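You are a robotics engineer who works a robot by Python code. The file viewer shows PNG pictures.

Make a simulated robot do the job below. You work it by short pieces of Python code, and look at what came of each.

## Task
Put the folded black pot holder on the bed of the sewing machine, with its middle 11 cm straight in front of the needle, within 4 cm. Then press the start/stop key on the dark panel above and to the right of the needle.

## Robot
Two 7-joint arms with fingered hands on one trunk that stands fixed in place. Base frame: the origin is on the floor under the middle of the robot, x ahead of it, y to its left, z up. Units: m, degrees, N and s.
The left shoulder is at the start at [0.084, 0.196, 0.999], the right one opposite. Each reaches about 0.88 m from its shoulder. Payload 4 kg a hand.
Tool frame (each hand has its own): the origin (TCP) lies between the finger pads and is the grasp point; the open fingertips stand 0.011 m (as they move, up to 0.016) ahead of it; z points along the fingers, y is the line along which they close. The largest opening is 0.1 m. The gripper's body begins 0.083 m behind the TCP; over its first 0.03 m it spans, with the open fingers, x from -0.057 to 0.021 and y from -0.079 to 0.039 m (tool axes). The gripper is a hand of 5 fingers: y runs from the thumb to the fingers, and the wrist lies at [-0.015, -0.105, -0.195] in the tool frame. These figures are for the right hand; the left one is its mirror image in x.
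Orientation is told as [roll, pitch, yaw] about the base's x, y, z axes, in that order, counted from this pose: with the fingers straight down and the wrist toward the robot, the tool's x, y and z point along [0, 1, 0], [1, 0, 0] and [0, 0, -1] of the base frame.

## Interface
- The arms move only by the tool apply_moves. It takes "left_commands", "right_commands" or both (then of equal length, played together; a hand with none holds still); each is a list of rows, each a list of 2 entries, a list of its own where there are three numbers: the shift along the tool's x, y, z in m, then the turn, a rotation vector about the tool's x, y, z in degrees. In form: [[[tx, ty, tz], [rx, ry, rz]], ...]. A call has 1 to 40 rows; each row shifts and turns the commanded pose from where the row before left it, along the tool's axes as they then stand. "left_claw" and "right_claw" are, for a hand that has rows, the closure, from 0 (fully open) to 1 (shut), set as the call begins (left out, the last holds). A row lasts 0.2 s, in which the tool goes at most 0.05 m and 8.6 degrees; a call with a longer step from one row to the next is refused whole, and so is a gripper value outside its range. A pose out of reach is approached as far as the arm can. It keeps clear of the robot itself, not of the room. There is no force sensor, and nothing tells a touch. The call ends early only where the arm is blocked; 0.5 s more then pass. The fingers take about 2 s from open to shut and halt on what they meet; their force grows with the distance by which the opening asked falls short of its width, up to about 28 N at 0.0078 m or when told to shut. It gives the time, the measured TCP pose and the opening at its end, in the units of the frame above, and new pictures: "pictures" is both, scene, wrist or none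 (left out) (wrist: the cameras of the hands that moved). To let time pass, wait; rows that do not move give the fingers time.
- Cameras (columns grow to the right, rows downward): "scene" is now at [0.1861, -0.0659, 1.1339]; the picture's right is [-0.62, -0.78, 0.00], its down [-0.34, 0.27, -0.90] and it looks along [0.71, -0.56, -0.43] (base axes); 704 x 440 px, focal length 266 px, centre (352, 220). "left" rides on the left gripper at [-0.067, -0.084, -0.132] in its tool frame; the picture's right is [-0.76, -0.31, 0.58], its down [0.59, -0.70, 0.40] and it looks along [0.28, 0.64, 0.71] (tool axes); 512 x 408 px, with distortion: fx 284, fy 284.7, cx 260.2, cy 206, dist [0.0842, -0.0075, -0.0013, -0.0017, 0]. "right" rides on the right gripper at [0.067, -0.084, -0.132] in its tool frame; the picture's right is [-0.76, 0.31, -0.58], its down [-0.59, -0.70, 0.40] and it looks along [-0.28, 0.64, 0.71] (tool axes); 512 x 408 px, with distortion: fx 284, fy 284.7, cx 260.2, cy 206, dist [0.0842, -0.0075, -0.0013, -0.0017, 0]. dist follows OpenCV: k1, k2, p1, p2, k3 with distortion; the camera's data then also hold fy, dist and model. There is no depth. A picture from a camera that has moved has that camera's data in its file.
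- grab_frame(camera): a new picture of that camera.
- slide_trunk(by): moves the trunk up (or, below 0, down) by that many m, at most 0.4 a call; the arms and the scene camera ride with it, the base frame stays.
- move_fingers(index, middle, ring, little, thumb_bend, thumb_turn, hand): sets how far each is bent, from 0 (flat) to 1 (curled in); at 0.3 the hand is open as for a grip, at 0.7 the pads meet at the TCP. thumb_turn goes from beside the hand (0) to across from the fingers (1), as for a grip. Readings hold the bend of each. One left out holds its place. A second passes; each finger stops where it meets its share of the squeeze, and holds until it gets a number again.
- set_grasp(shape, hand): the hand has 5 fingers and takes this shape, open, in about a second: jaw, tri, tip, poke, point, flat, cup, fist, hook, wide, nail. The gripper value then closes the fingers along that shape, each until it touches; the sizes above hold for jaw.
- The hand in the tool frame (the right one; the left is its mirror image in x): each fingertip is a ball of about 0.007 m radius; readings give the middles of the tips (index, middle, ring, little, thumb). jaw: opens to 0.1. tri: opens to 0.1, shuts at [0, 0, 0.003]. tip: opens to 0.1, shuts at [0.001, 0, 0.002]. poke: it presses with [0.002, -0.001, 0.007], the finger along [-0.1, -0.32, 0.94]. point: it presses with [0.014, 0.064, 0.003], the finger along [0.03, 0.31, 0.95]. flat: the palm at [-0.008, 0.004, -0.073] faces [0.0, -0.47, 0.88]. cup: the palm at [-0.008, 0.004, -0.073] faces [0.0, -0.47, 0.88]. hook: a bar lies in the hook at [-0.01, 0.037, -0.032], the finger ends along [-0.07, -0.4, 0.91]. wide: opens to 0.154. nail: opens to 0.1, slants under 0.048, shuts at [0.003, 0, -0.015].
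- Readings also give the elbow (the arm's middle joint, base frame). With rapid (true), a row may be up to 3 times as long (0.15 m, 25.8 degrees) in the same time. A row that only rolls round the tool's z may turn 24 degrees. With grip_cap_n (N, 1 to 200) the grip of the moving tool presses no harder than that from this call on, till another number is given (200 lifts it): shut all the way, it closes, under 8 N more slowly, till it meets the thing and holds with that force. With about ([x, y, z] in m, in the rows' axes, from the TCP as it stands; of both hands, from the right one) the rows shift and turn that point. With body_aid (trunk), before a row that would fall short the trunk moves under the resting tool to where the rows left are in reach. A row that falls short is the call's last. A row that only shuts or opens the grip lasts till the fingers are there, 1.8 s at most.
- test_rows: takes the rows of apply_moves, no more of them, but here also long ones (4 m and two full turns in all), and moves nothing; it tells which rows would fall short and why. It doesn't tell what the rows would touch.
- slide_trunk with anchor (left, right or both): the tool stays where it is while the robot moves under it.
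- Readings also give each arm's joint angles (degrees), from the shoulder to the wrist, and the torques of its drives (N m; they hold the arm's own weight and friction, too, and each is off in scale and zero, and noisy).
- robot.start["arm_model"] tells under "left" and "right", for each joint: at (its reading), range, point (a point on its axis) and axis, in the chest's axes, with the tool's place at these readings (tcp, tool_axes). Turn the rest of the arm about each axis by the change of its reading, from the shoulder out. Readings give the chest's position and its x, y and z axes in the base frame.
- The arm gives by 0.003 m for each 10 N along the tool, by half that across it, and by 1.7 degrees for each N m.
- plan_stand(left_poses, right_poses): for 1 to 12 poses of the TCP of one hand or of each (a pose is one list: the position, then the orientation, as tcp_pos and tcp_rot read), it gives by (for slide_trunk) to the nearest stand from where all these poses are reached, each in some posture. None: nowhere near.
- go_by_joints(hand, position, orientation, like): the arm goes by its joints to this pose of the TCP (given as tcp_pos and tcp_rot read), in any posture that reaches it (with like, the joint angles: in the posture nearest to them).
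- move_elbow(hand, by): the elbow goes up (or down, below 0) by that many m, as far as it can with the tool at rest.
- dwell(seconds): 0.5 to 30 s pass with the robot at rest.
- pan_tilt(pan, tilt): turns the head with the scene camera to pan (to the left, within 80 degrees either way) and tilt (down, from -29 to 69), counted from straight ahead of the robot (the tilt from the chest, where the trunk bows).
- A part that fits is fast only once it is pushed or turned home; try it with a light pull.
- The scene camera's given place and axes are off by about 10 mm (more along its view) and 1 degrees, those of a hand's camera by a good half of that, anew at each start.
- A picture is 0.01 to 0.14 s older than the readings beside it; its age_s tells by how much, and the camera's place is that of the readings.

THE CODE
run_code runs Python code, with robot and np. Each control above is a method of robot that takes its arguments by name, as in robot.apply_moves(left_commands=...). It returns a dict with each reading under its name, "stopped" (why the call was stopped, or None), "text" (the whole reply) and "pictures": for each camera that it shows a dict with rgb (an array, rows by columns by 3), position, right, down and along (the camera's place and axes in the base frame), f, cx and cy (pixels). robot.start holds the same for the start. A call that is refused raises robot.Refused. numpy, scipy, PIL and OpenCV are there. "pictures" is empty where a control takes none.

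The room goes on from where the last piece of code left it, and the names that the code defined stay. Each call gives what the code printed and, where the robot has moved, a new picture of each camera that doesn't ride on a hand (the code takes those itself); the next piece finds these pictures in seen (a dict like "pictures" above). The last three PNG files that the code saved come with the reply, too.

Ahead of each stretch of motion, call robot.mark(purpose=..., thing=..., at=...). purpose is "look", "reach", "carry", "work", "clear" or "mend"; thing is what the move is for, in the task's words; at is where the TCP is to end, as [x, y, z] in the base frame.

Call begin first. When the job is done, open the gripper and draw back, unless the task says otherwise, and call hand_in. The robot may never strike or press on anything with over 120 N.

Request:
begin()

```text
The code runs in /workdir/runs/start0.
clock: 0.0
left_tcp_pos: [0.4478, -0.0577, 1.1322]
left_tcp_rot: [0.1, 0.0, 0.1]
left_gripper_width: 0.0999
left_shape: jaw
left_bend: [0.3, 0.3, 0.3, 0.3, 0.3, 0.98]
left_fingertips: [[-0.0061, 0.0545, -0.0005], [0.0109, 0.0575, 0.0036], [0.0284, 0.058, -0.0003], [0.0434, 0.053, -0.0212], [-0.0002, -0.0576, 0.0027]]
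left_joint angles: [132.9, 11.9, -64.0, 97.6, 86.5, -115.2, 83.4]
left_joint torques: [14.43, 1.96, 7.12, -2.18, -0.64, 0.18, 0.11]
left_elbow: [0.3747, 0.2414, 1.1842]
right_tcp_pos: [0.4329, -0.449, 1.1157]
right_tcp_rot: [0.1, 0.0, 0.0]
right_gripper_width: 0.0999
right_shape: jaw
right_bend: [0.3, 0.3, 0.3, 0.3, 0.3, 0.98]
right_fingertips: [[0.0062, 0.0554, 0.0006], [-0.0113, 0.0566, 0.0038], [-0.0278, 0.0564, 0.001], [-0.0434, 0.0532, -0.0209], [-0.0004, -0.0577, 0.0028]]
right_joint angles: [27.1, 107.7, 25.0, 98.3, 106.4, -89.3, 15.4]
right_joint torques: [5.78, 12.97, 7.43, -2.73, -0.11, 0.89, 0.0]
right_elbow: [0.0824, -0.5179, 1.12]
trunk travel left (down, up): [-0.2, 0.547]
chest position: [0.064, -0.0004, 1.0026]
chest axes: [[0.9765, -0.0003, -0.2154], [0.0003, 1.0, 0.0002], [0.2154, -0.0002, 0.9765]]
head pan, tilt: [-38.4, 25.4]
at 0 s; pictures: scene
```

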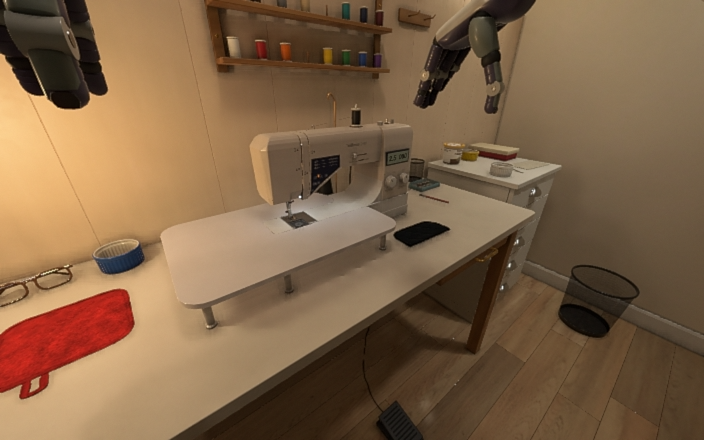

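```python
from PIL import Image
import numpy as np, json
print(robot.start.keys())
def save(p,name,box=None,sc=1):
    im=Image.fromarray(p['rgb'])
    if box: im=im.crop(box)
    if sc!=1: im=im.resize((int(im.width*sc),int(im.height*sc)),Image.LANCZOS)
    im.save(name)
P0=robot.start['pictures']
print(P0.keys())
S0=P0['scene']
print({k:v for k,v in S0.items() if k!='rgb'})
save(S0,'s0.png',(230,80,480,280),5)
L0=robot.grab_frame(camera='left')['pictures']['left']
R0=robot.grab_frame(camera='right')['pictures']['right']
print({k:v for k,v in L0.items() if k!='rgb'})
print({k:v for k,v in R0.items() if k!='rgb'})
save(L0,'l0.png',sc=2);save(R0,'r0.png',sc=2)
print(robot.start['arm_model'])
```

```text
dict_keys(['stopped', 'text', 'clock', 'left_tcp_pos', 'left_tcp_rot', 'left_gripper_width', 'left_shape', 'left_bend', 'left_fingertips', 'left_joint angles', 'left_joint torques', 'left_elbow', 'right_tcp_pos', 'right_tcp_rot', 'right_gripper_width', 'right_shape', 'right_bend', 'right_fingertips', 'right_joint angles', 'right_joint torques', 'right_elbow', 'trunk travel left (down, up)', 'chest position', 'chest axes', 'head pan, tilt', 'pictures', 'arm_model'])
dict_keys(['scene', 'right', 'left'])
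{'position': array([ 0.1861, -0.0659,  1.1339]), 'right': array([-6.209e-01, -7.839e-01,  1.000e-04]), 'down': array([-0.3363,  0.2662, -0.9033]), 'along': array([ 0.7081, -0.5609, -0.4289]), 'f': 265.7, 'cx': 352.0, 'cy': 220.0, 'age_s': 0.028}
{'position': array([ 0.3639, -0.1227,  1.2647]), 'right': array([-0.3059, -0.756 , -0.5788]), 'down': array([-0.7037,  0.589 , -0.3973]), 'along': array([ 0.6413,  0.2858, -0.7121]), 'f': 284.0, 'cx': 260.2, 'cy': 206.0, 'fy': 284.7, 'dist': array([ 0.0842, -0.0075, -0.0013, -0.0017,  0.    ]), 'model': 'radial', 'age_s': 0.046}
{'position': array([ 0.3498, -0.3827,  1.2472]), 'right': array([ 0.3072, -0.7568,  0.577 ]), 'down': array([-0.7033, -0.589 , -0.398 ]), 'along': array([ 0.6411, -0.2835, -0.7132]), 'f': 284.0, 'cx': 260.2, 'cy': 206.0, 'fy': 284.7, 'dist': array([ 0.0842, -0.0075, -0.0013, -0.0017,  0.    ]), 'model': 'radial', 'age_s': 0.023}
{'left': {'at': [132.88, 11.94, -64.03, 97.58, 86.47, -115.17, 83.41], 'range': [[-66.0, 170.0], [-23.0, 147.0], [-147.0, 147.0], [2.0, 144.0], [-164.0, 164.0], [-115.0, 115.0], [-172.0, 172.0]], 'point': [[0.0195, 0.1254, 0.0002], [0.0195, 0.1963, 0.0002], [0.0933, 0.2177, 0.0688], [0.2606, 0.2407, 0.2424], [0.2557, 0.1522, 0.3003], [0.2008, -0.0415, 0.377], [0.2425, -0.0415, 0.3412]], 'axis': [[0.0, -1.0, 0.0002], [-0.6807, 0.0001, 0.7325], [-0.7167, -0.207, -0.666], [0.6784, -0.4286, -0.5968], [0.255, 0.8991, -0.3559], [-0.646, -0.1154, -0.7545], [-0.7596, -0.0001, 0.6504]], 'slides': [False, False, False, False, False, False, False], 'tcp': [0.3455, -0.0565, 0.2092], 'tool_axes': [[-0.0005, 1.0, -0.0004], [0.9766, 0.0006, 0.2152], [0.2152, -0.0003, -0.9766]]}, 'right': {'at': [27.11, 107.7, 24.99, 98.32, 106.4, -89.29, 15.35], 'range': [[-66.0, 170.0], [-23.0, 147.0], [-147.0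, 147.0], [2.0, 144.0], [-164.0, 164.0], [-115.0, 115.0], [-172.0, 172.0]], 'point': [[0.0195, -0.1251, 0.0002], [0.0195, -0.196, 0.0003], [0.0052, -0.2941, 0.0281], [-0.0091, -0.5191, 0.1166], [0.054, -0.5203, 0.2016], [0.1911, -0.4632, 0.3576], [0.2329, -0.4632, 0.3218]], 'axis': [[0.0, -1.0, 0.0002], [-0.8899, 0.0, -0.4561], [-0.1387, -0.9526, 0.2707], [-0.7698, 0.2757, 0.5757], [0.6366, 0.2651, 0.7242], [0.1723, -0.9642, 0.2015], [0.7595, -0.0003, -0.6505]], 'slides': [False, False, False, False, False, False, False], 'tcp': [0.3358, -0.4483, 0.1899], 'tool_axes': [[0.0, 1.0, -0.0004], [0.9766, 0.0001, 0.2151], [0.2151, -0.0004, -0.9766]]}}
at 0 s; pictures: s0.png, l0.png, r0.png
```

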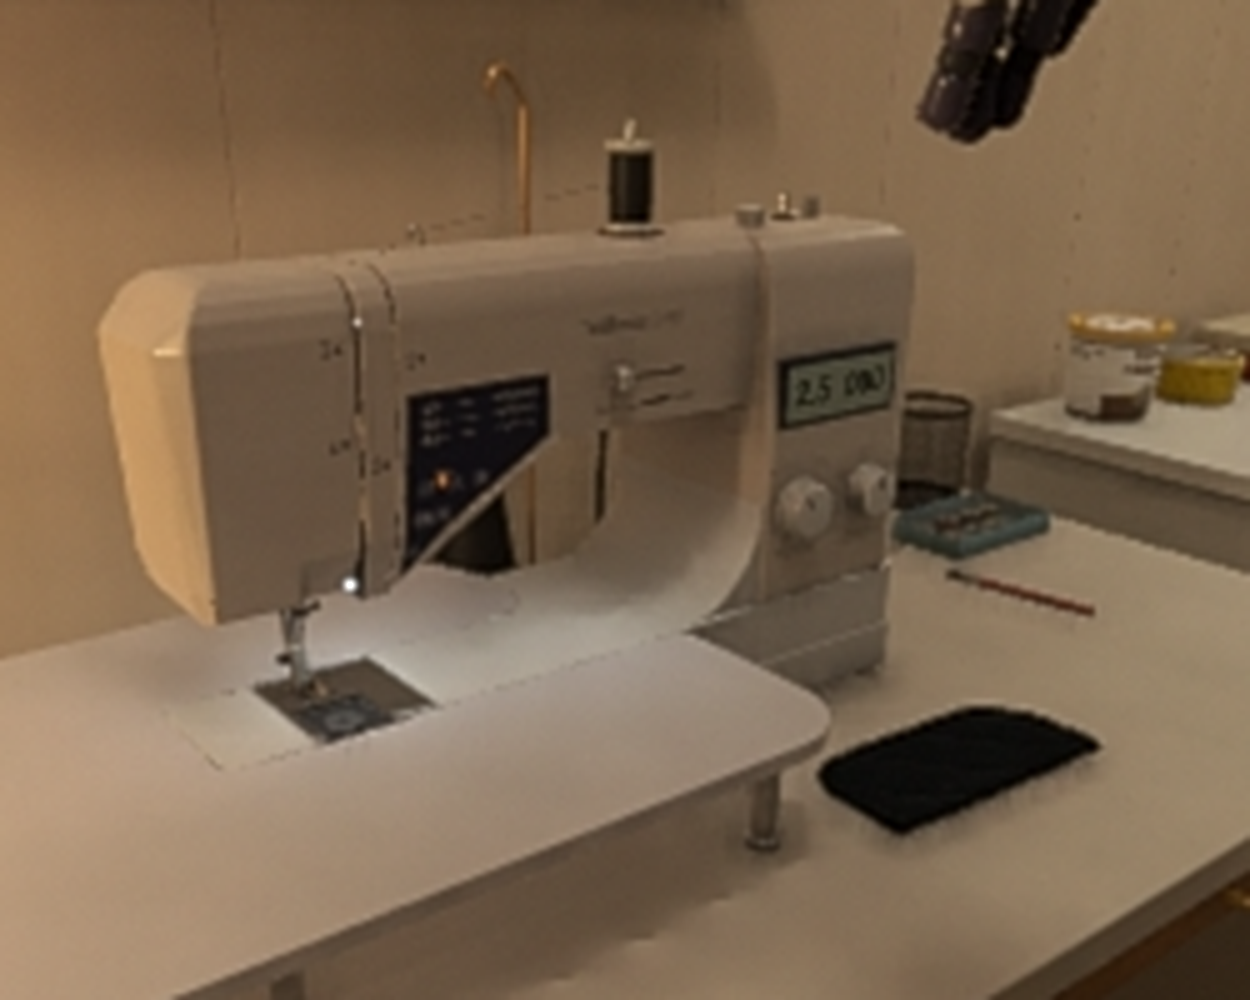

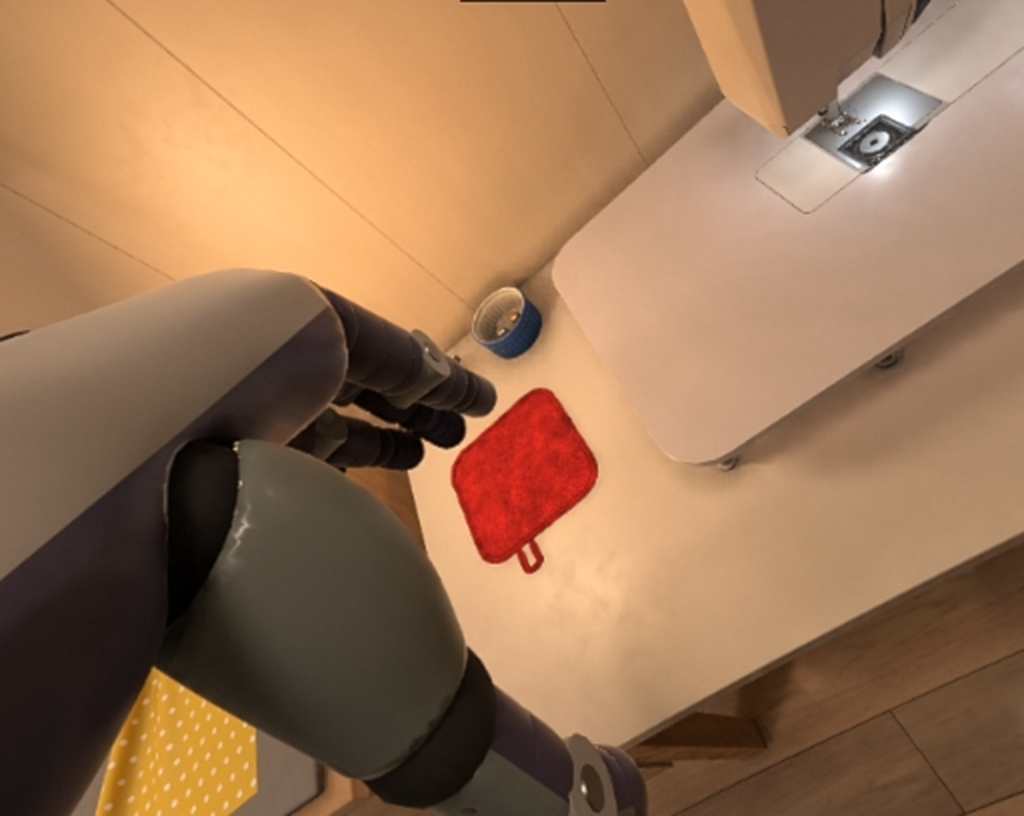

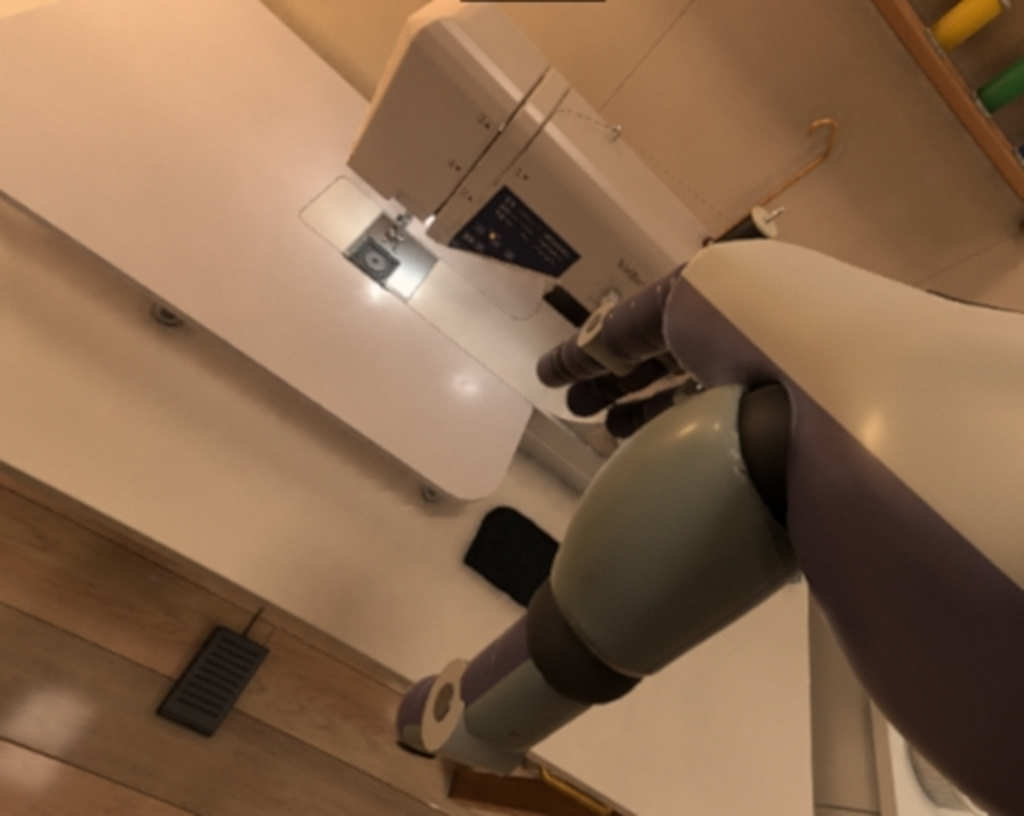

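```python
import cv2
from PIL import ImageDraw
def ray(p,uv):
    u,v=uv
    if 'dist' in p:
        K=np.array([[p['f'],0,p['cx']],[0,p['fy'],p['cy']],[0,0,1]])
        x,y=cv2.undistortPoints(np.array([[[u,v]]],float),K,np.array(p['dist']))[0,0]
    else:
        x,y=(u-p['cx'])/p['f'],(v-p['cy'])/p['f']
    d=x*np.array(p['right'])+y*np.array(p['down'])+np.array(p['along'])
    return np.array(p['position']),d/np.linalg.norm(d)
def proj(p,X):
    d=np.array(X)-p['position']; c=np.array([d@p['right'],d@p['down'],d@p['along']])
    if 'dist' in p:
        K=np.array([[p['f'],0,p['cx']],[0,p['fy'],p['cy']],[0,0,1]])
        return cv2.projectPoints(c[None],np.zeros(3),np.zeros(3),K,np.array(p['dist']))[0][0,0]
    return np.array([c[0]/c[2]*p['f']+p['cx'],c[1]/c[2]*p['f']+p['cy']])
def tri(*obs):
    A=np.zeros((3,3));b=np.zeros(3);rs=[]
    for p,uv in obs:
        o,d=ray(p,uv);M=np.eye(3)-np.outer(d,d);A+=M;b+=M@o;rs.append((o,M))
    X=np.linalg.solve(A,b)
    return X.round(4),[round(float(np.linalg.norm(M@(X-o))),4) for o,M in rs]
def onz(p,uv,z):
    o,d=ray(p,uv);return (o+d*(z-o[2])/d[2]).round(4)
def zoom(p,name,box,sc,gain=1,gamma=1,step=10):
    a=(np.clip((p['rgb']/255.)**gamma*gain,0,1)*255).astype(np.uint8)
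    im=Image.fromarray(a).crop(box);im=im.resize((im.width*sc,im.height*sc),Image.BICUBIC)
    d=ImageDraw.Draw(im)
    for u in range((box[0]//step+1)*step,box[2],step):
        x=(u-box[0]+.5)*sc;d.line([(x,0),(x,8)],fill=(0,255,0));d.text((x+2,8),str(u),fill=(0,255,0))
    for v in range((box[1]//step+1)*step,box[3],step):
        y=(v-box[1]+.5)*sc;d.line([(0,y),(8,y)],fill=(0,255,0));d.text((10,y-5),str(v),fill=(0,255,0))
    im.save(name)
zoom(S0,'a.png',(260,140,360,240),11,gamma=.7)
zoom(R0,'b.png',(140,70,300,170),8,gamma=.7)
zoom(L0,'c.png',(365,0,485,115),9,gamma=.8)
```

```text
at 0 s; pictures: a.png, b.png, c.png
```

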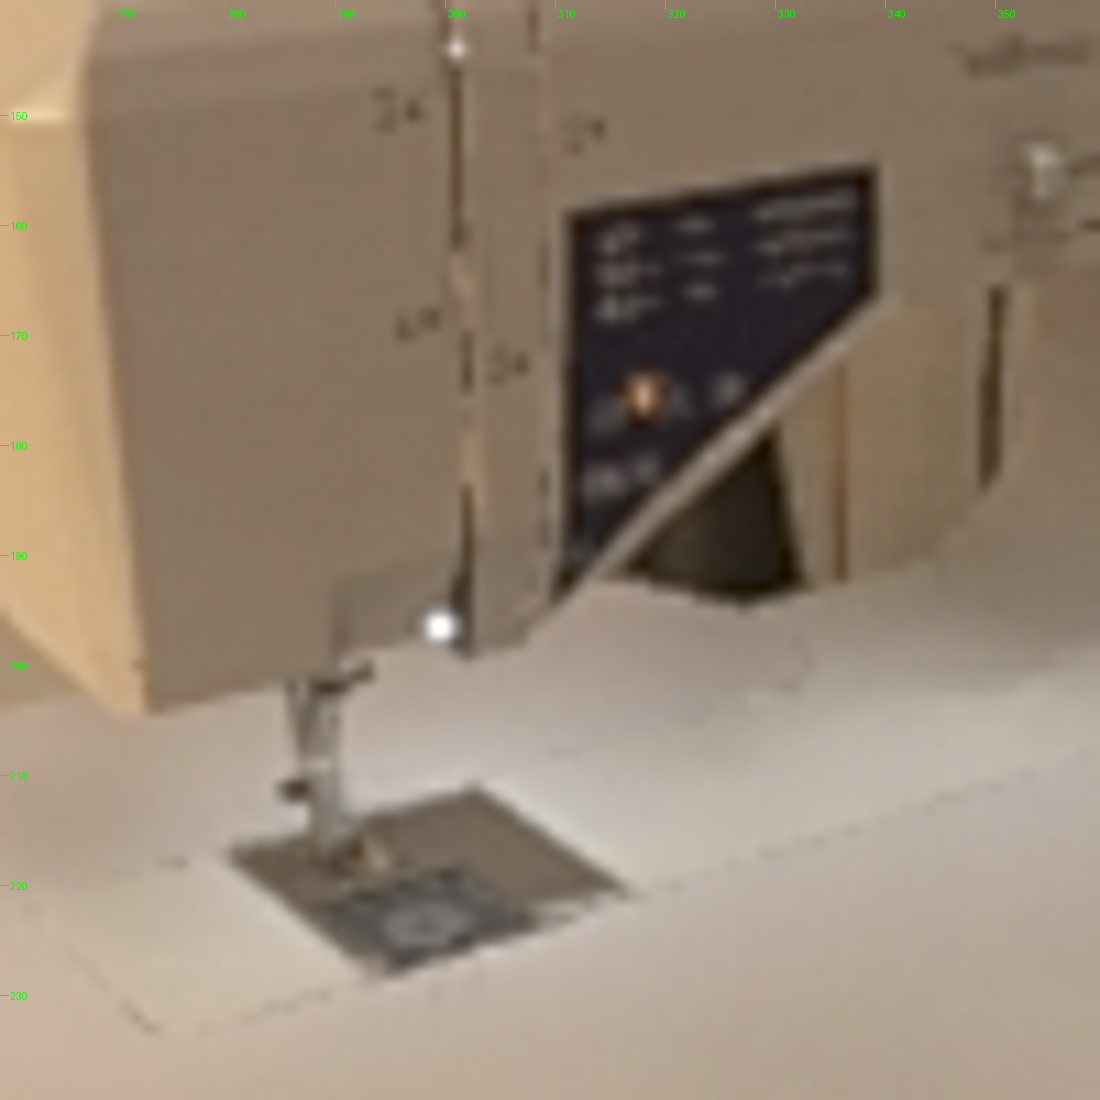

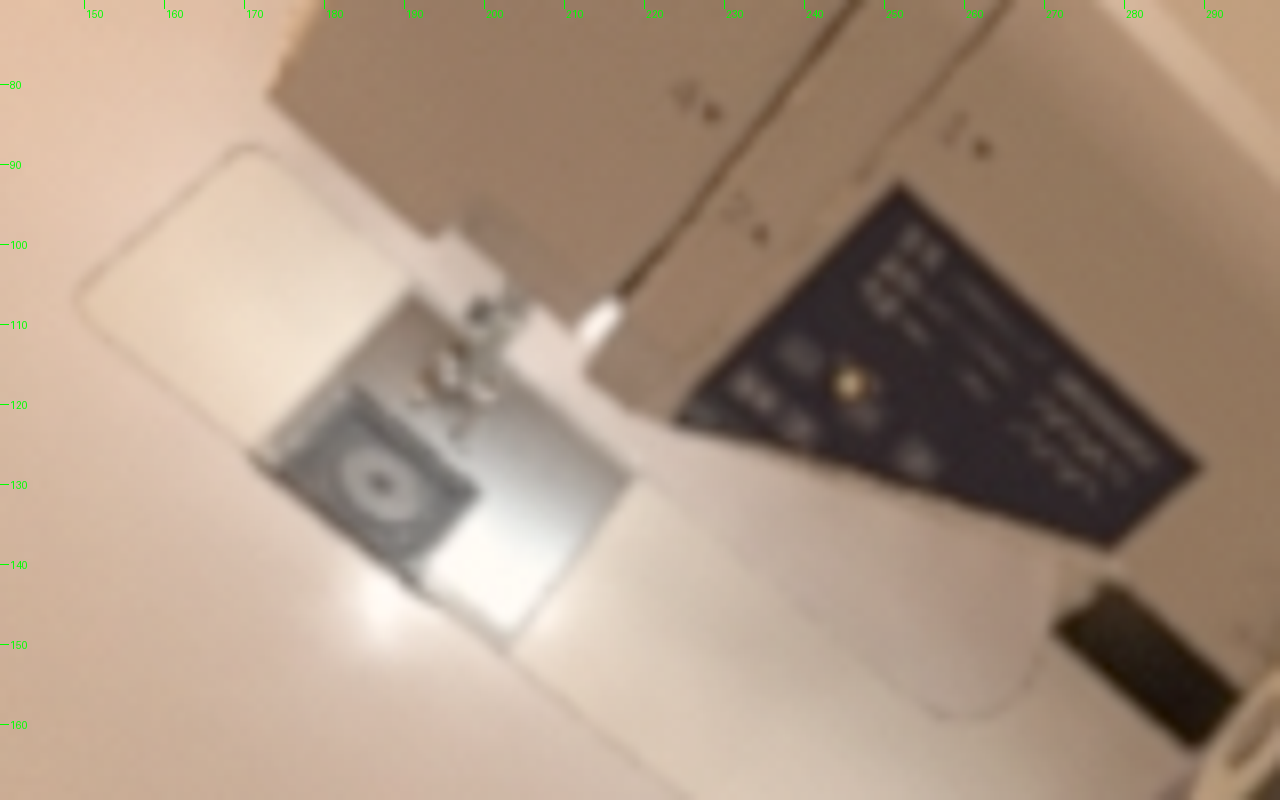

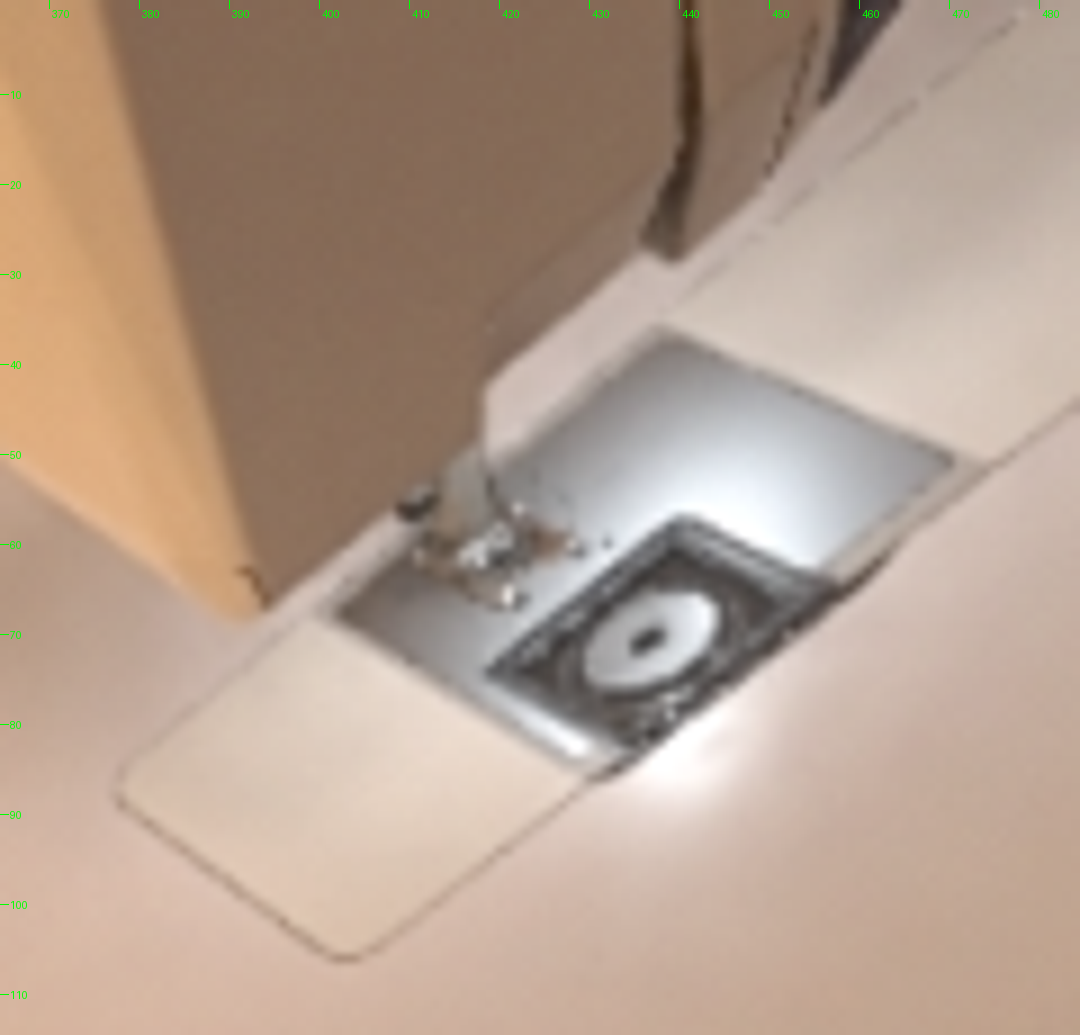

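```python
print('bobbin',tri((S0,(298.2,223.2)),(R0,(187,129.8)),(L0,(436.4,70.5))))
print('plate BL',tri((S0,(279.5,217)),(R0,(191,105.5)),(L0,(401,67.7))))
print('plate BR',tri((S0,(302.7,210.7)),(R0,(219,129)),(L0,(437.7,35.5))))
print('plate FR',tri((S0,(316.5,220.3)),(R0,(203,149)),(L0,(471,50.6))))
print('foot',tri((S0,(291,217.2)),(R0,(196,117)),(L0,(419,60.5))))
print('head corner',tri((S0,(272,204.3)),(R0,(172.7,81.5)),(L0,(394,67.5))))
print('pan TL',tri((S0,(310.8,158.7)),(R0,(251.8,91.8))))
print('pan TR',tri((S0,(339.2,154.3)),(R0,(289.8,127.7))))
print('pan BR',tri((S0,(339.3,166.5)),(R0,(278.3,138.4))))
print('pan BL',tri((S0,(310,194.5)),(R0,(223.3,122.5)),(L0,(455.5,11.5))))
print('led',tri((S0,(318,175.5)),(R0,(245.6,117.3))))
zoom(S0,'a.png',(360,195,470,265),10,gamma=.45)
zoom(R0,'b.png',(200,220,310,320),9,gamma=.45)
zoom(S0,'c.png',(0,190,560,440),2,gamma=.7,step=20)
```

```text
bobbin (array([ 0.7634, -0.3443,  0.825 ]), [0.0026, 0.0044, 0.0066])
plate BL (array([ 0.8221, -0.3196,  0.8277]), [0.0037, 0.0047, 0.0075])
plate BR (array([ 0.8236, -0.3905,  0.8276]), [0.0027, 0.0038, 0.0061])
plate FR (array([ 0.7482, -0.3898,  0.8268]), [0.0014, 0.0041, 0.0054])
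foot (array([ 0.803 , -0.3424,  0.8292]), [0.0018, 0.0042, 0.0059])
head corner (array([ 0.7652, -0.284 ,  0.8926]), [0.0038, 0.0041, 0.0063])
pan TL (array([ 0.7638, -0.395 ,  0.9882]), [0.0014, 0.0014])
pan TR (array([ 0.7592, -0.4775,  0.9899]), [0.0006, 0.0006])
pan BR (array([ 0.7617, -0.4784,  0.9572]), [0.0002, 0.0002])
pan BL (array([ 0.771 , -0.3885,  0.8925]), [0.0025, 0.0035, 0.0058])
led (array([ 0.7653, -0.4134,  0.9426]), [0.0009, 0.0009])
at 0 s; pictures: a.png, b.png, c.png
```

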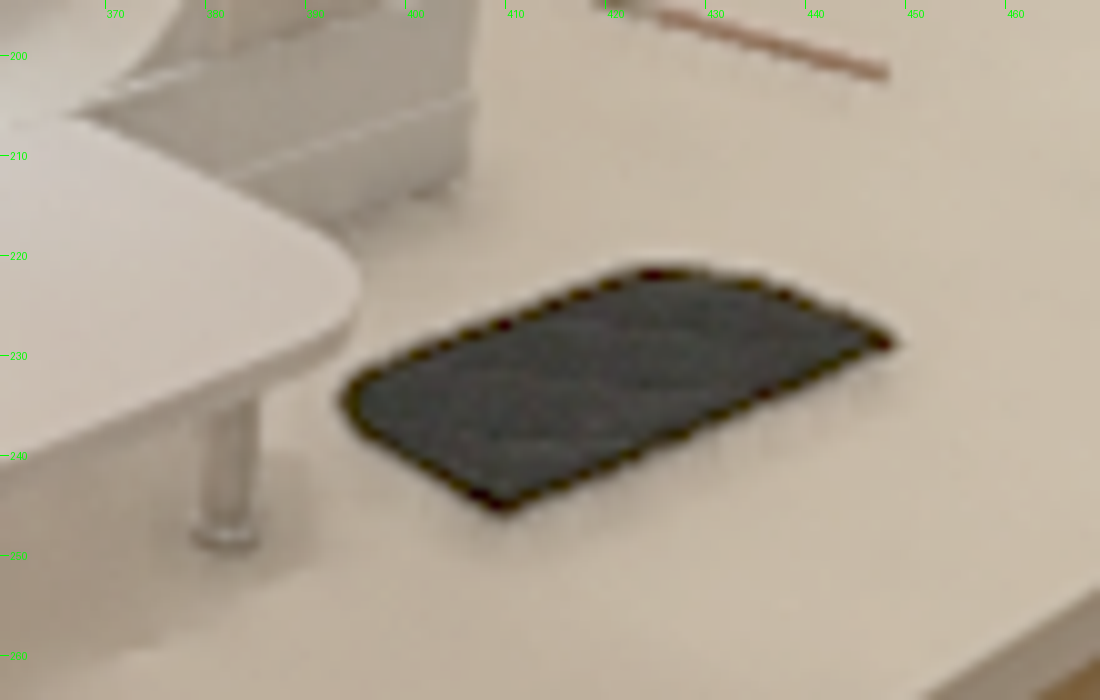

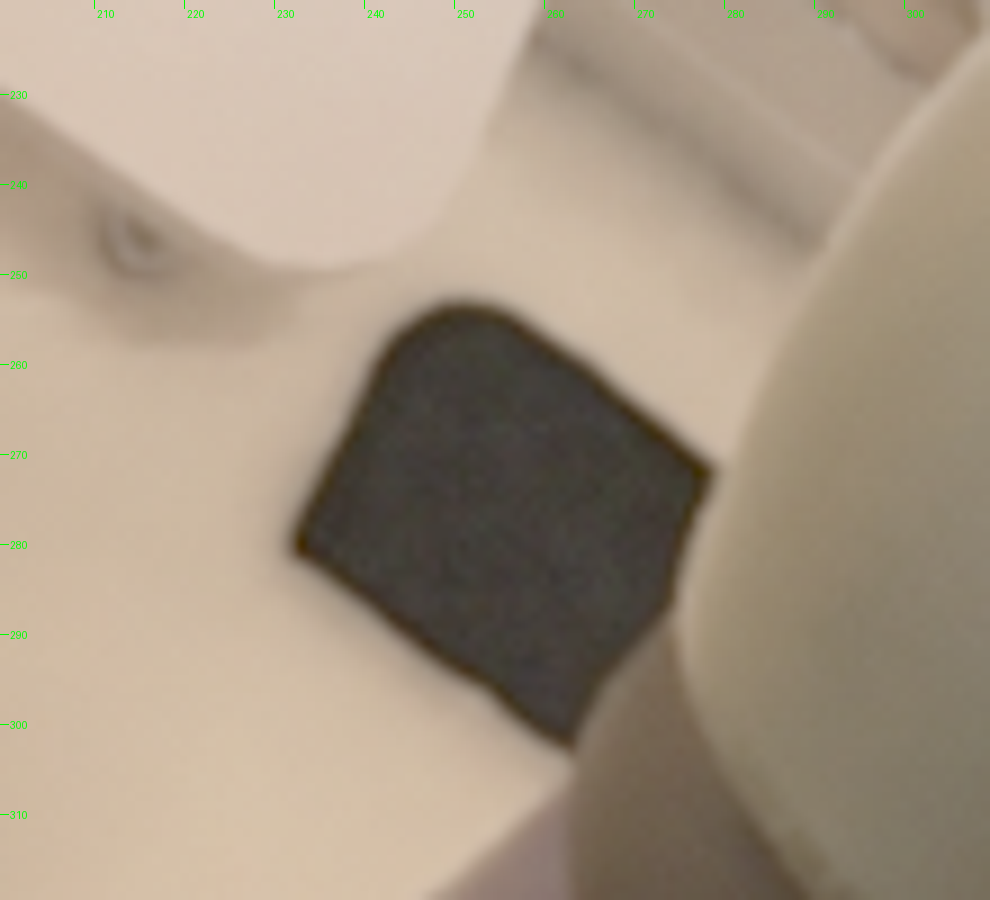

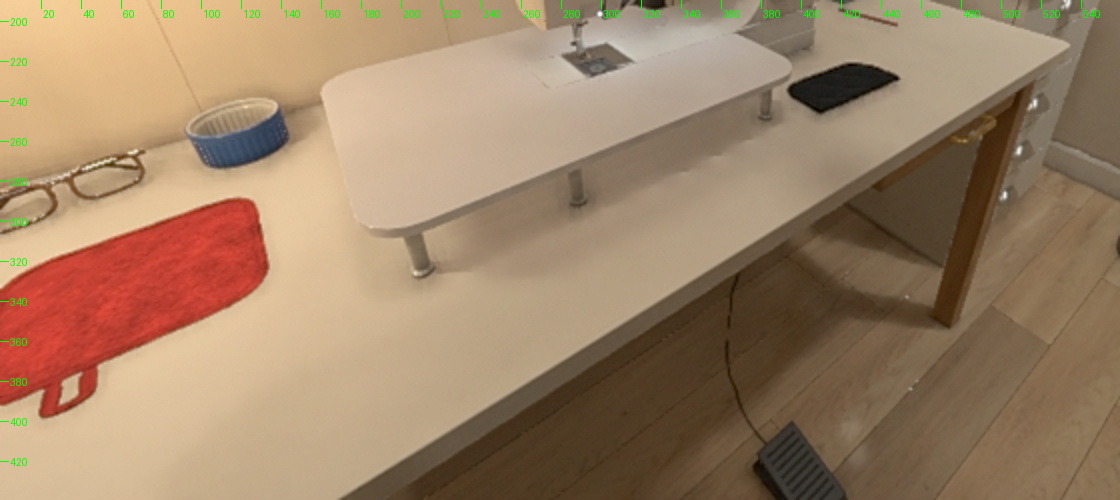

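```python
print('ph corner',tri((S0,(409.7,246.2)),(R0,(232,280.3))))
print('leg R',tri((S0,(382,248.3)),(R0,(214.5,246.3))))
print('leg M',tri((S0,(288.5,290.5)),(R0,(83,157)),(L0,(443,178))))
print('leg L',tri((S0,(211,324.5)),(L0,(364,231))))
print('red loop',tri((S0,(25,396)),(L0,(265,286))))
for z in (0.745,0.755,0.765):
    print(z,[onz(S0,uv,z) for uv in [(409.7,246.2),(449.5,228.7),(393.2,234.5),(425,220.7),(415,224.5),(400,230),(402,241.5),(440,224)]])
    print('  R',[onz(R0,uv,z) for uv in [(232,280.3),(263,303),(241,260),(258,255),(279,271.5)]])
print('bed',[onz(S0,uv,.826) for uv in [(367,206),(392,218),(385,231),(300,265),(205,301),(176,292),(162,240)]])
print('bed R',[onz(R0,uv,.826) for uv in [(266,203),(250,240),(224,246),(100,165),(0,95)]])
print('table edge',[onz(S0,uv,.75) for uv in [(534,212),(400,294),(170,438)]],[onz(R0,uv,.75) for uv in [(0,230),(200,338)]])
```

```text
ph corner (array([ 0.5919, -0.5908,  0.7478]), [0.003, 0.003])
leg R (array([ 0.6356, -0.5268,  0.744 ]), [0.002, 0.002])
leg M (array([ 0.6326, -0.245 ,  0.7432]), [0.0026, 0.0065, 0.0077])
leg L (array([ 0.6087, -0.0872,  0.767 ]), [0.0026, 0.0026])
red loop (array([0.6227, 0.1359, 0.7745]), [0.001, 0.001])
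0.745 [array([ 0.5916, -0.5952,  0.745 ]), array([ 0.5842, -0.7783,  0.745 ]), array([ 0.6688, -0.6091,  0.745 ]), array([ 0.67  , -0.7653,  0.745 ]), array([ 0.6722, -0.7158,  0.745 ]), array([ 0.6762, -0.6477,  0.745 ]), array([ 0.6231, -0.5981,  0.745 ]), array([ 0.6233, -0.7836,  0.745 ])]
  R [array([ 0.5961, -0.5907,  0.745 ]), array([ 0.5923, -0.675 ,  0.745 ]), array([ 0.6457, -0.5915,  0.745 ]), array([ 0.6807, -0.6248,  0.745 ]), array([ 0.6776, -0.6897,  0.745 ])]
0.755 [array([ 0.5812, -0.5815,  0.755 ]), array([ 0.5739, -0.76  ,  0.755 ]), array([ 0.6564, -0.5952,  0.755 ]), array([ 0.6576, -0.7473,  0.755 ]), array([ 0.6597, -0.6991,  0.755 ]), array([ 0.6636, -0.6328,  0.755 ]), array([ 0.6119, -0.5844,  0.755 ]), array([ 0.612 , -0.7651,  0.755 ])]
  R [array([ 0.5912, -0.5866,  0.755 ]), array([ 0.5874, -0.6692,  0.755 ]), array([ 0.6398, -0.5873,  0.755 ]), array([ 0.6741, -0.62  ,  0.755 ]), array([ 0.671 , -0.6836,  0.755 ])]
0.765 [array([ 0.5708, -0.5679,  0.765 ]), array([ 0.5637, -0.7417,  0.765 ]), array([ 0.6439, -0.5812,  0.765 ]), array([ 0.6451, -0.7293,  0.765 ]), array([ 0.6472, -0.6824,  0.765 ]), array([ 0.651 , -0.6178,  0.765 ]), array([ 0.6006, -0.5707,  0.765 ]), array([ 0.6008, -0.7467,  0.765 ])]
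  R [array([ 0.5863, -0.5824,  0.765 ]), array([ 0.5826, -0.6634,  0.765 ]), array([ 0.6339, -0.5832,  0.765 ]), array([ 0.6675, -0.6151,  0.765 ]), array([ 0.6645, -0.6775,  0.765 ])]
bed [array([ 0.7439, -0.5659,  0.826 ]), array([ 0.6363, -0.5626,  0.826 ]), array([ 0.5936, -0.4933,  0.826 ]), array([ 0.5949, -0.2577,  0.826 ]), array([ 0.601, -0.086,  0.826]), array([ 0.656, -0.052,  0.826]), array([ 0.8842, -0.0537,  0.826 ])]
bed R [array([ 0.7454, -0.5596,  0.826 ]), array([ 0.6442, -0.5588,  0.826 ]), array([ 0.6016, -0.5177,  0.826 ]), array([ 0.5968, -0.2904,  0.826 ]), array([ 0.6014, -0.1538,  0.826 ])]
table edge [array([ 0.4661, -1.1229,  0.75  ]), array([ 0.4695, -0.4204,  0.75  ]), array([ 0.4674, -0.0021,  0.75  ])] [array([ 0.4778, -0.2541,  0.75  ]), array([ 0.4761, -0.5761,  0.75  ])]
at 0 s; pictures: none, as the robot has not moved
```

```python
from scipy.spatial.transform import Rotation as Rot, Slerp
from scipy.interpolate import CubicSpline, PchipInterpolator
RB=np.array([[0,1,0],[1,0,0],[0,0,-1]],float).T
def RM(rpy): return Rot.from_euler('xyz',rpy,degrees=True).as_matrix()@RB
def RPY(R): return Rot.from_matrix(R@RB.T).as_euler('xyz',degrees=True)
state=robot.start
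cmd=[np.array(state['right_tcp_pos']),RM(state['right_tcp_rot'])]
def rows_of(poses,start=None):
    p,R=start or cmd; out=[]
    for q,Q in poses:
        out.append([(R.T@(q-p)).tolist(),Rot.from_matrix(R.T@Q).as_rotvec(degrees=True).tolist()]);p,R=q,Q
    return out
def path(way,v=0.035,w=6.5,start=None,ease=True,nmin=1):
    p,R=start or cmd
    P=np.array([p]+[np.array(a,float) for a,b in way]);Rs=[R]+[RM(b) if np.ndim(b)==1 else b for a,b in way]
    c=[0]
    for i in range(1,len(P)):
        c.append(c[-1]+max(np.linalg.norm(P[i]-P[i-1])/v,np.degrees(Rot.from_matrix(Rs[i-1].T@Rs[i]).magnitude())/w,1e-3))
    c=np.array(c);f=PchipInterpolator(c,P) if len(P)>2 else (lambda s:P[0]+(P[1]-P[0])*s/c[-1])
    sl=Slerp(c,Rot.from_matrix(Rs))
    n=max(int(np.ceil(c[-1]))+(2 if ease else 0),nmin)
    wt=np.ones(n)
    if ease and n>=4: wt[[0,-1]]=.35;wt[[1,-2]]=.75
    s=np.minimum(np.cumsum(wt)/wt.sum()*c[-1],c[-1])
    return [(np.array(f(t)),sl(t).as_matrix()) for t in s]
def show(r):
    for k in ['stopped','clock','right_tcp_pos','right_tcp_rot','right_gripper_width','right_bend','right_fingertips','right_joint angles','right_joint torques','right_elbow','chest position']:
        if k in r: print(k,r[k])
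def go(poses,**kw):
    global cmd,state
    r=robot.apply_moves(right_commands=rows_of(poses),**kw);state=r
    cmd=[poses[-1][0].copy(),poses[-1][1].copy()]
    show(r);return r
def test(way,start=None):
    r=robot.test_rows(right_commands=rows_of([(np.array(a,float),RM(b)) for a,b in way],start));print(r['text'])
test([([0.63,-0.68,0.87],[0,0,0]),([0.63,-0.68,0.752],[0,0,0]),([0.62,-0.66,0.89],[0,0,0]),([0.66,-0.342,0.89],[0,0,0]),([0.685,-0.342,0.835],[0,0,0]),([0.64,-0.36,0.9],[0,0,0]),([0.68,-0.41,0.89],[0,-50,0]),([0.72,-0.41,0.89],[0,-50,0])])
print(robot.plan_stand(right_poses=[[0.63,-0.68,0.752,0,0,0],[0.685,-0.342,0.835,0,0,0],[0.72,-0.41,0.89,0,-50,0]])['text'])
```

```text
right hand would fall short: row 1, 2 (row 1: the arm is stretched; short by 0.008 m and 0.0 degrees; another posture of the arm reaches the last pose; with body_aid the robot looks for a place from which the rows are in reach)
right fingertips at the last pose, as now bent (base frame): [[0.756, -0.404, 0.932], [0.76, -0.421, 0.931], [0.757, -0.438, 0.934], [0.739, -0.453, 0.944], [0.686, -0.41, 0.844]]
by: None
at 0 s; pictures: scene
```

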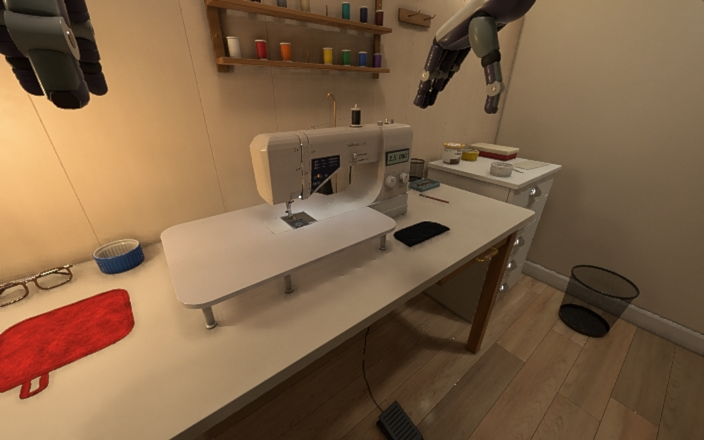

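```python
AM=robot.start['arm_model']['right']
pts=np.array(AM['point']);axs=np.array(AM['axis']);q0=np.array(AM['at']);rng=np.array(AM['range'])
CH=[np.array(robot.start['chest position']),np.array(robot.start['chest axes']).T]
def fk(q,ch=None):
    c,C=ch or CH
    R=np.eye(3);t=np.zeros(3);J=[]
    for i in range(7):
        J.append(c+C@(R@pts[i]+t))
        Ri=Rot.from_rotvec(axs[i]/np.linalg.norm(axs[i])*np.radians(q[i]-q0[i])).as_matrix()
        t=t+R@(pts[i]-Ri@pts[i]);R=R@Ri
    return c+C@(R@np.array(AM['tcp'])+t),C@R@np.array(AM['tool_axes']).T,np.array(J)
p,R,J=fk(q0);print(p,RPY(R));print(J.round(3));print((J-p)@R)
print(np.linalg.norm(J[3]-J[1]),np.linalg.norm(J[5]-J[3]))
for rot in ([0,0,0],[0,-10,0],[0,-20,0],[-10,0,0],[-10,-10,0],[-20,0,0],[0,0,-20],[0,0,-45],[0,0,-90],[0,-10,-10],[-15,-10,0]):
    print(rot,robot.plan_stand(right_poses=[[0.632,-0.68,0.752]+rot])['text'],robot.plan_stand(right_poses=[[0.685,-0.342,0.835]+rot])['text'])
```

```text
[ 0.43267867 -0.44883872  1.11561637] [-0.01317483  0.01802047 -0.0128888 ]
[[ 0.083 -0.126  0.999]
 [ 0.083 -0.196  0.999]
 [ 0.075 -0.295  1.029]
 [ 0.08  -0.52   1.118]
 [ 0.16  -0.521  1.188]
 [ 0.327 -0.464  1.311]
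 [ 0.361 -0.464  1.267]]
[[ 0.3232804  -0.34966474  0.1170673 ]
 [ 0.25238036 -0.34964776  0.11700292]
 [ 0.15427161 -0.35763923  0.08682507]
 [-0.07075779 -0.3525829  -0.00256984]
 [-0.07198986 -0.27268004 -0.07200396]
 [-0.01494978 -0.10523738 -0.19488394]
 [-0.0149397  -0.07211775 -0.15093271]]
0.34457382155568844 0.3182473701450313
[0, 0, 0] by: None by: 0.0
[0, -10, 0] by: -0.2 by: 0.0
[0, -20, 0] by: -0.2 by: 0.0
[-10, 0, 0] by: -0.2 by: 0.0
[-10, -10, 0] by: -0.2 by: 0.0
[-20, 0, 0] by: -0.2 by: 0.0
[0, 0, -20] by: -0.2 by: 0.0
[0, 0, -45] by: -0.2 by: 0.0
[0, 0, -90] by: -0.2 by: -0.1
[0, -10, -10] by: -0.2 by: 0.0
[-15, -10, 0] by: -0.2 by: 0.0
at 0 s; pictures: scene
```

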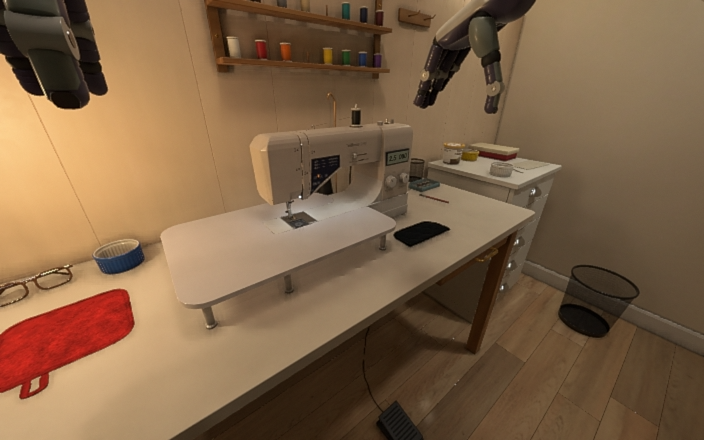

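```python
for roll,y in ((-6,-0.67),(-10,-0.67),(-14,-0.67)):
    g=[roll,0,-2]
    W=np.array([0.632,y,0.752])+RM(g)@np.array([-0.015,-0.105,-0.195])
    print(roll,np.linalg.norm(W-J[1]))
    test([([0.62,y,0.87],g),([0.632,y,0.748],g),([0.62,-0.66,0.89],g),([0.66,-0.342,0.89],g),([0.685,-0.332,0.835],g),([0.64,-0.36,0.9],g),([0.68,-0.41,0.89],[0,-50,0]),([0.72,-0.41,0.89],[0,-50,0])])
```

```text
-6 0.6447223967304154
every row is in reach
right fingertips at the last pose, as now bent (base frame): [[0.756, -0.404, 0.932], [0.76, -0.421, 0.931], [0.757, -0.438, 0.934], [0.739, -0.453, 0.944], [0.686, -0.41, 0.844]]
-10 0.6353859460707852
every row is in reach
right fingertips at the last pose, as now bent (base frame): [[0.756, -0.404, 0.932], [0.76, -0.421, 0.931], [0.757, -0.438, 0.934], [0.739, -0.453, 0.944], [0.686, -0.41, 0.844]]
-14 0.6263512562759167
every row is in reach
right fingertips at the last pose, as now bent (base frame): [[0.756, -0.404, 0.932], [0.76, -0.421, 0.931], [0.757, -0.438, 0.934], [0.739, -0.453, 0.944], [0.686, -0.41, 0.844]]
at 0 s; pictures: scene
```

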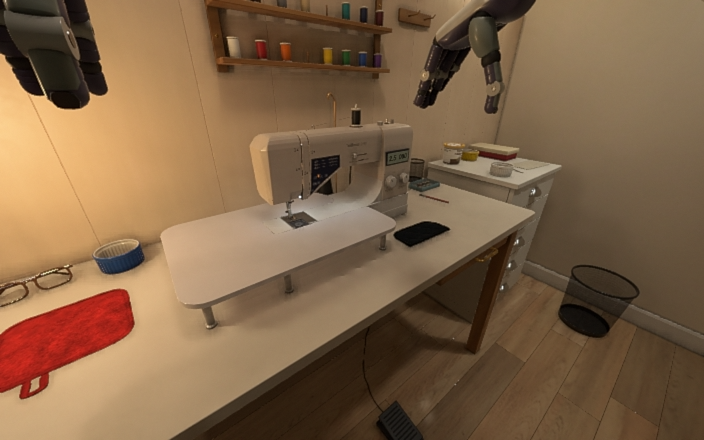

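```python
robot.mark(purpose='reach',thing='folded black pot holder',at=[0.632,-0.668,0.755])
G=[-6,0,-2]
r=go(path([([0.585,-0.625,0.94],[-5,0,-2]),([0.628,-0.664,0.83],G)],v=0.04),pictures='both')
R1=r['pictures']['right'];S1=r['pictures']['scene'];st1=r
zoom(R1,'a.png',(0,0,512,408),2,gamma=.6,step=20)
zoom(S1,'b.png',(340,130,500,270),7,gamma=.6)
```

```text
stopped None
clock 3.9
right_tcp_pos [0.6297, -0.6641, 0.8308]
right_tcp_rot [-5.9, 0.1, -2.0]
right_gripper_width 0.0999
right_bend [0.3, 0.3, 0.3, 0.3, 0.3, 0.98]
right_fingertips [[0.0062, 0.0554, 0.0006], [-0.0113, 0.0566, 0.0038], [-0.0278, 0.0564, 0.001], [-0.0434, 0.0532, -0.0209], [-0.0004, -0.0577, 0.0028]]
right_joint angles [-50.4, 118.1, 38.6, 43.2, 132.5, -46.3, -33.2]
right_joint torques [14.81, 6.96, 6.09, -3.59, 0.28, 0.8, 0.03]
right_elbow [0.2528, -0.4931, 1.059]
chest position [0.064, -0.0004, 1.0026]
at 4 s; pictures: scene, a.png, b.png
```

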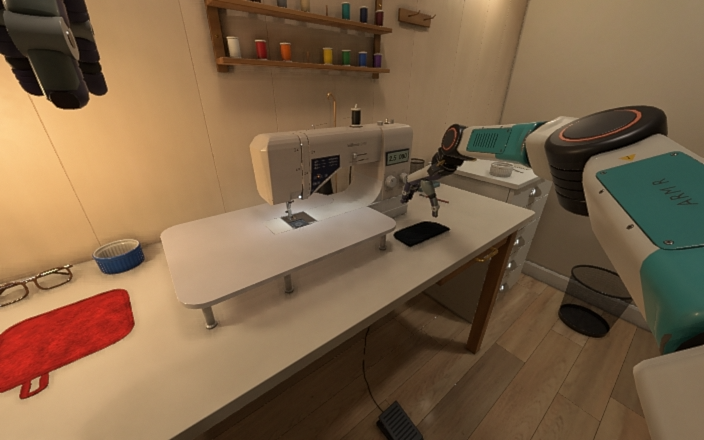

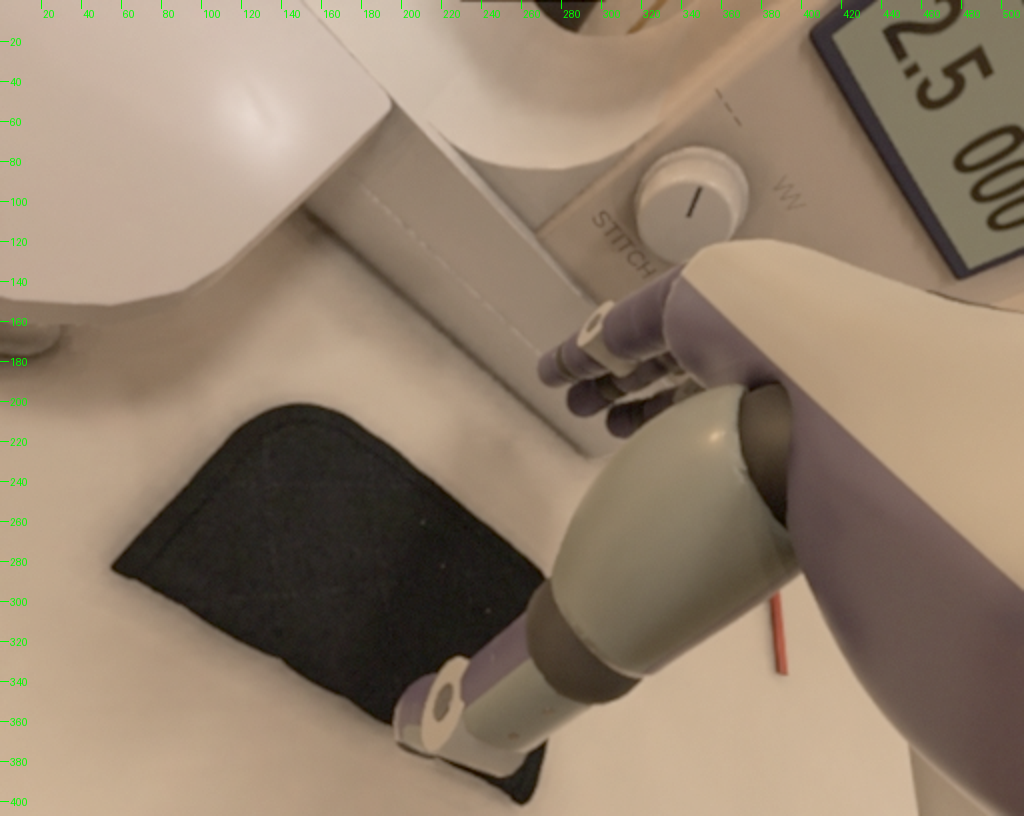

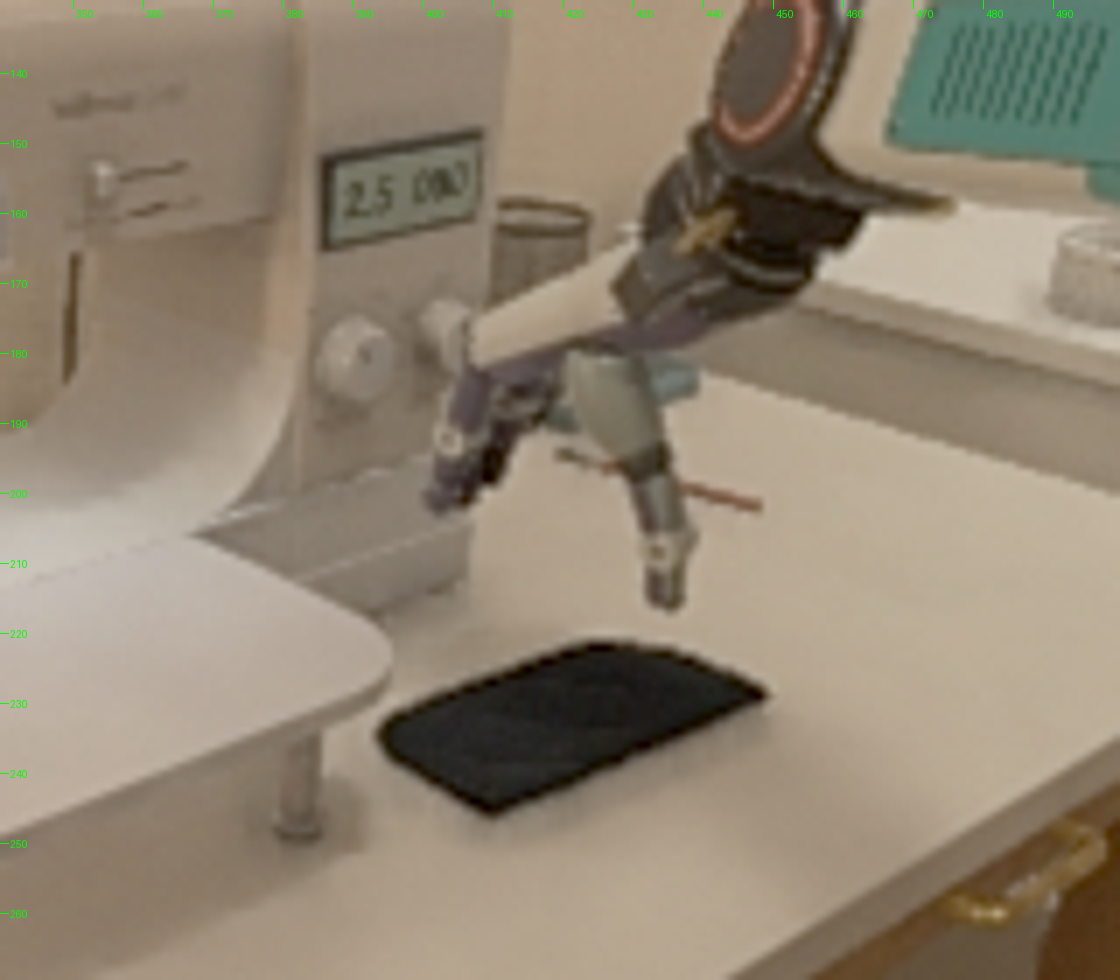

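```python
def tips(st,side='right'):
    return np.array(st[side+'_tcp_pos'])+np.array(st[side+'_fingertips'])@RM(st[side+'_tcp_rot']).T
print([proj(R1,t).round(1) for t in tips(st1)])
print([proj(S1,t).round(1) for t in tips(st1)])
print([proj(S0,t).round(1) for t in tips(robot.start)])
print([proj(S0,t).round(1) for t in tips(robot.start,'left')])
print([proj(L0,t).round(1) for t in tips(robot.start,'left')])
print('corner',tri((R0,(232,280.3)),(R1,(54.5,283))))
print('bedcorner',tri((R0,(266,203)),(R1,(195,51))))
print('corner2',tri((S1,(449.5,228.7)),(R1,(261,401.5))))
zoom(R1,'a.png',(40,190,290,408),5,gamma=.5,gain=1.4)
zoom(R1,'b.png',(255,140,335,230),11,gamma=.6)
zoom(S0,'c.png',(400,50,520,125),9,gamma=.5)
```

```text
[array([277.6, 190.4]), array([292.9, 205.6]), array([311.3, 217.3]), array([348.7, 222. ]), array([219.3, 366.9])]
[array([402.6, 203.4]), array([406.3, 202.5]), array([410.1, 200. ]), array([414.4, 192.4]), array([434.1, 215.5])]
[array([418.1, 106.6]), array([424. , 108.4]), array([430.4, 106.3]), array([439.3,  92.1]), array([488. , 111.1])]
[array([116.2,  95.4]), array([ 91.5, 100.9]), array([59.4, 95.7]), array([14. , 62.7]), array([103.2, 102.9])]
[array([245.2, 191.4]), array([230.4, 205.1]), array([209.6, 216.4]), array([174.1, 223.1]), array([307.1, 368.5])]
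corner (array([ 0.5891, -0.588 ,  0.7549]), [0.0025, 0.0025])
bedcorner (array([ 0.7512, -0.5617,  0.8174]), [0.0019, 0.0019])
corner2 (array([ 0.5782, -0.7611,  0.7518]), [0.0036, 0.0036])
at 4 s; pictures: a.png, b.png, c.png
```

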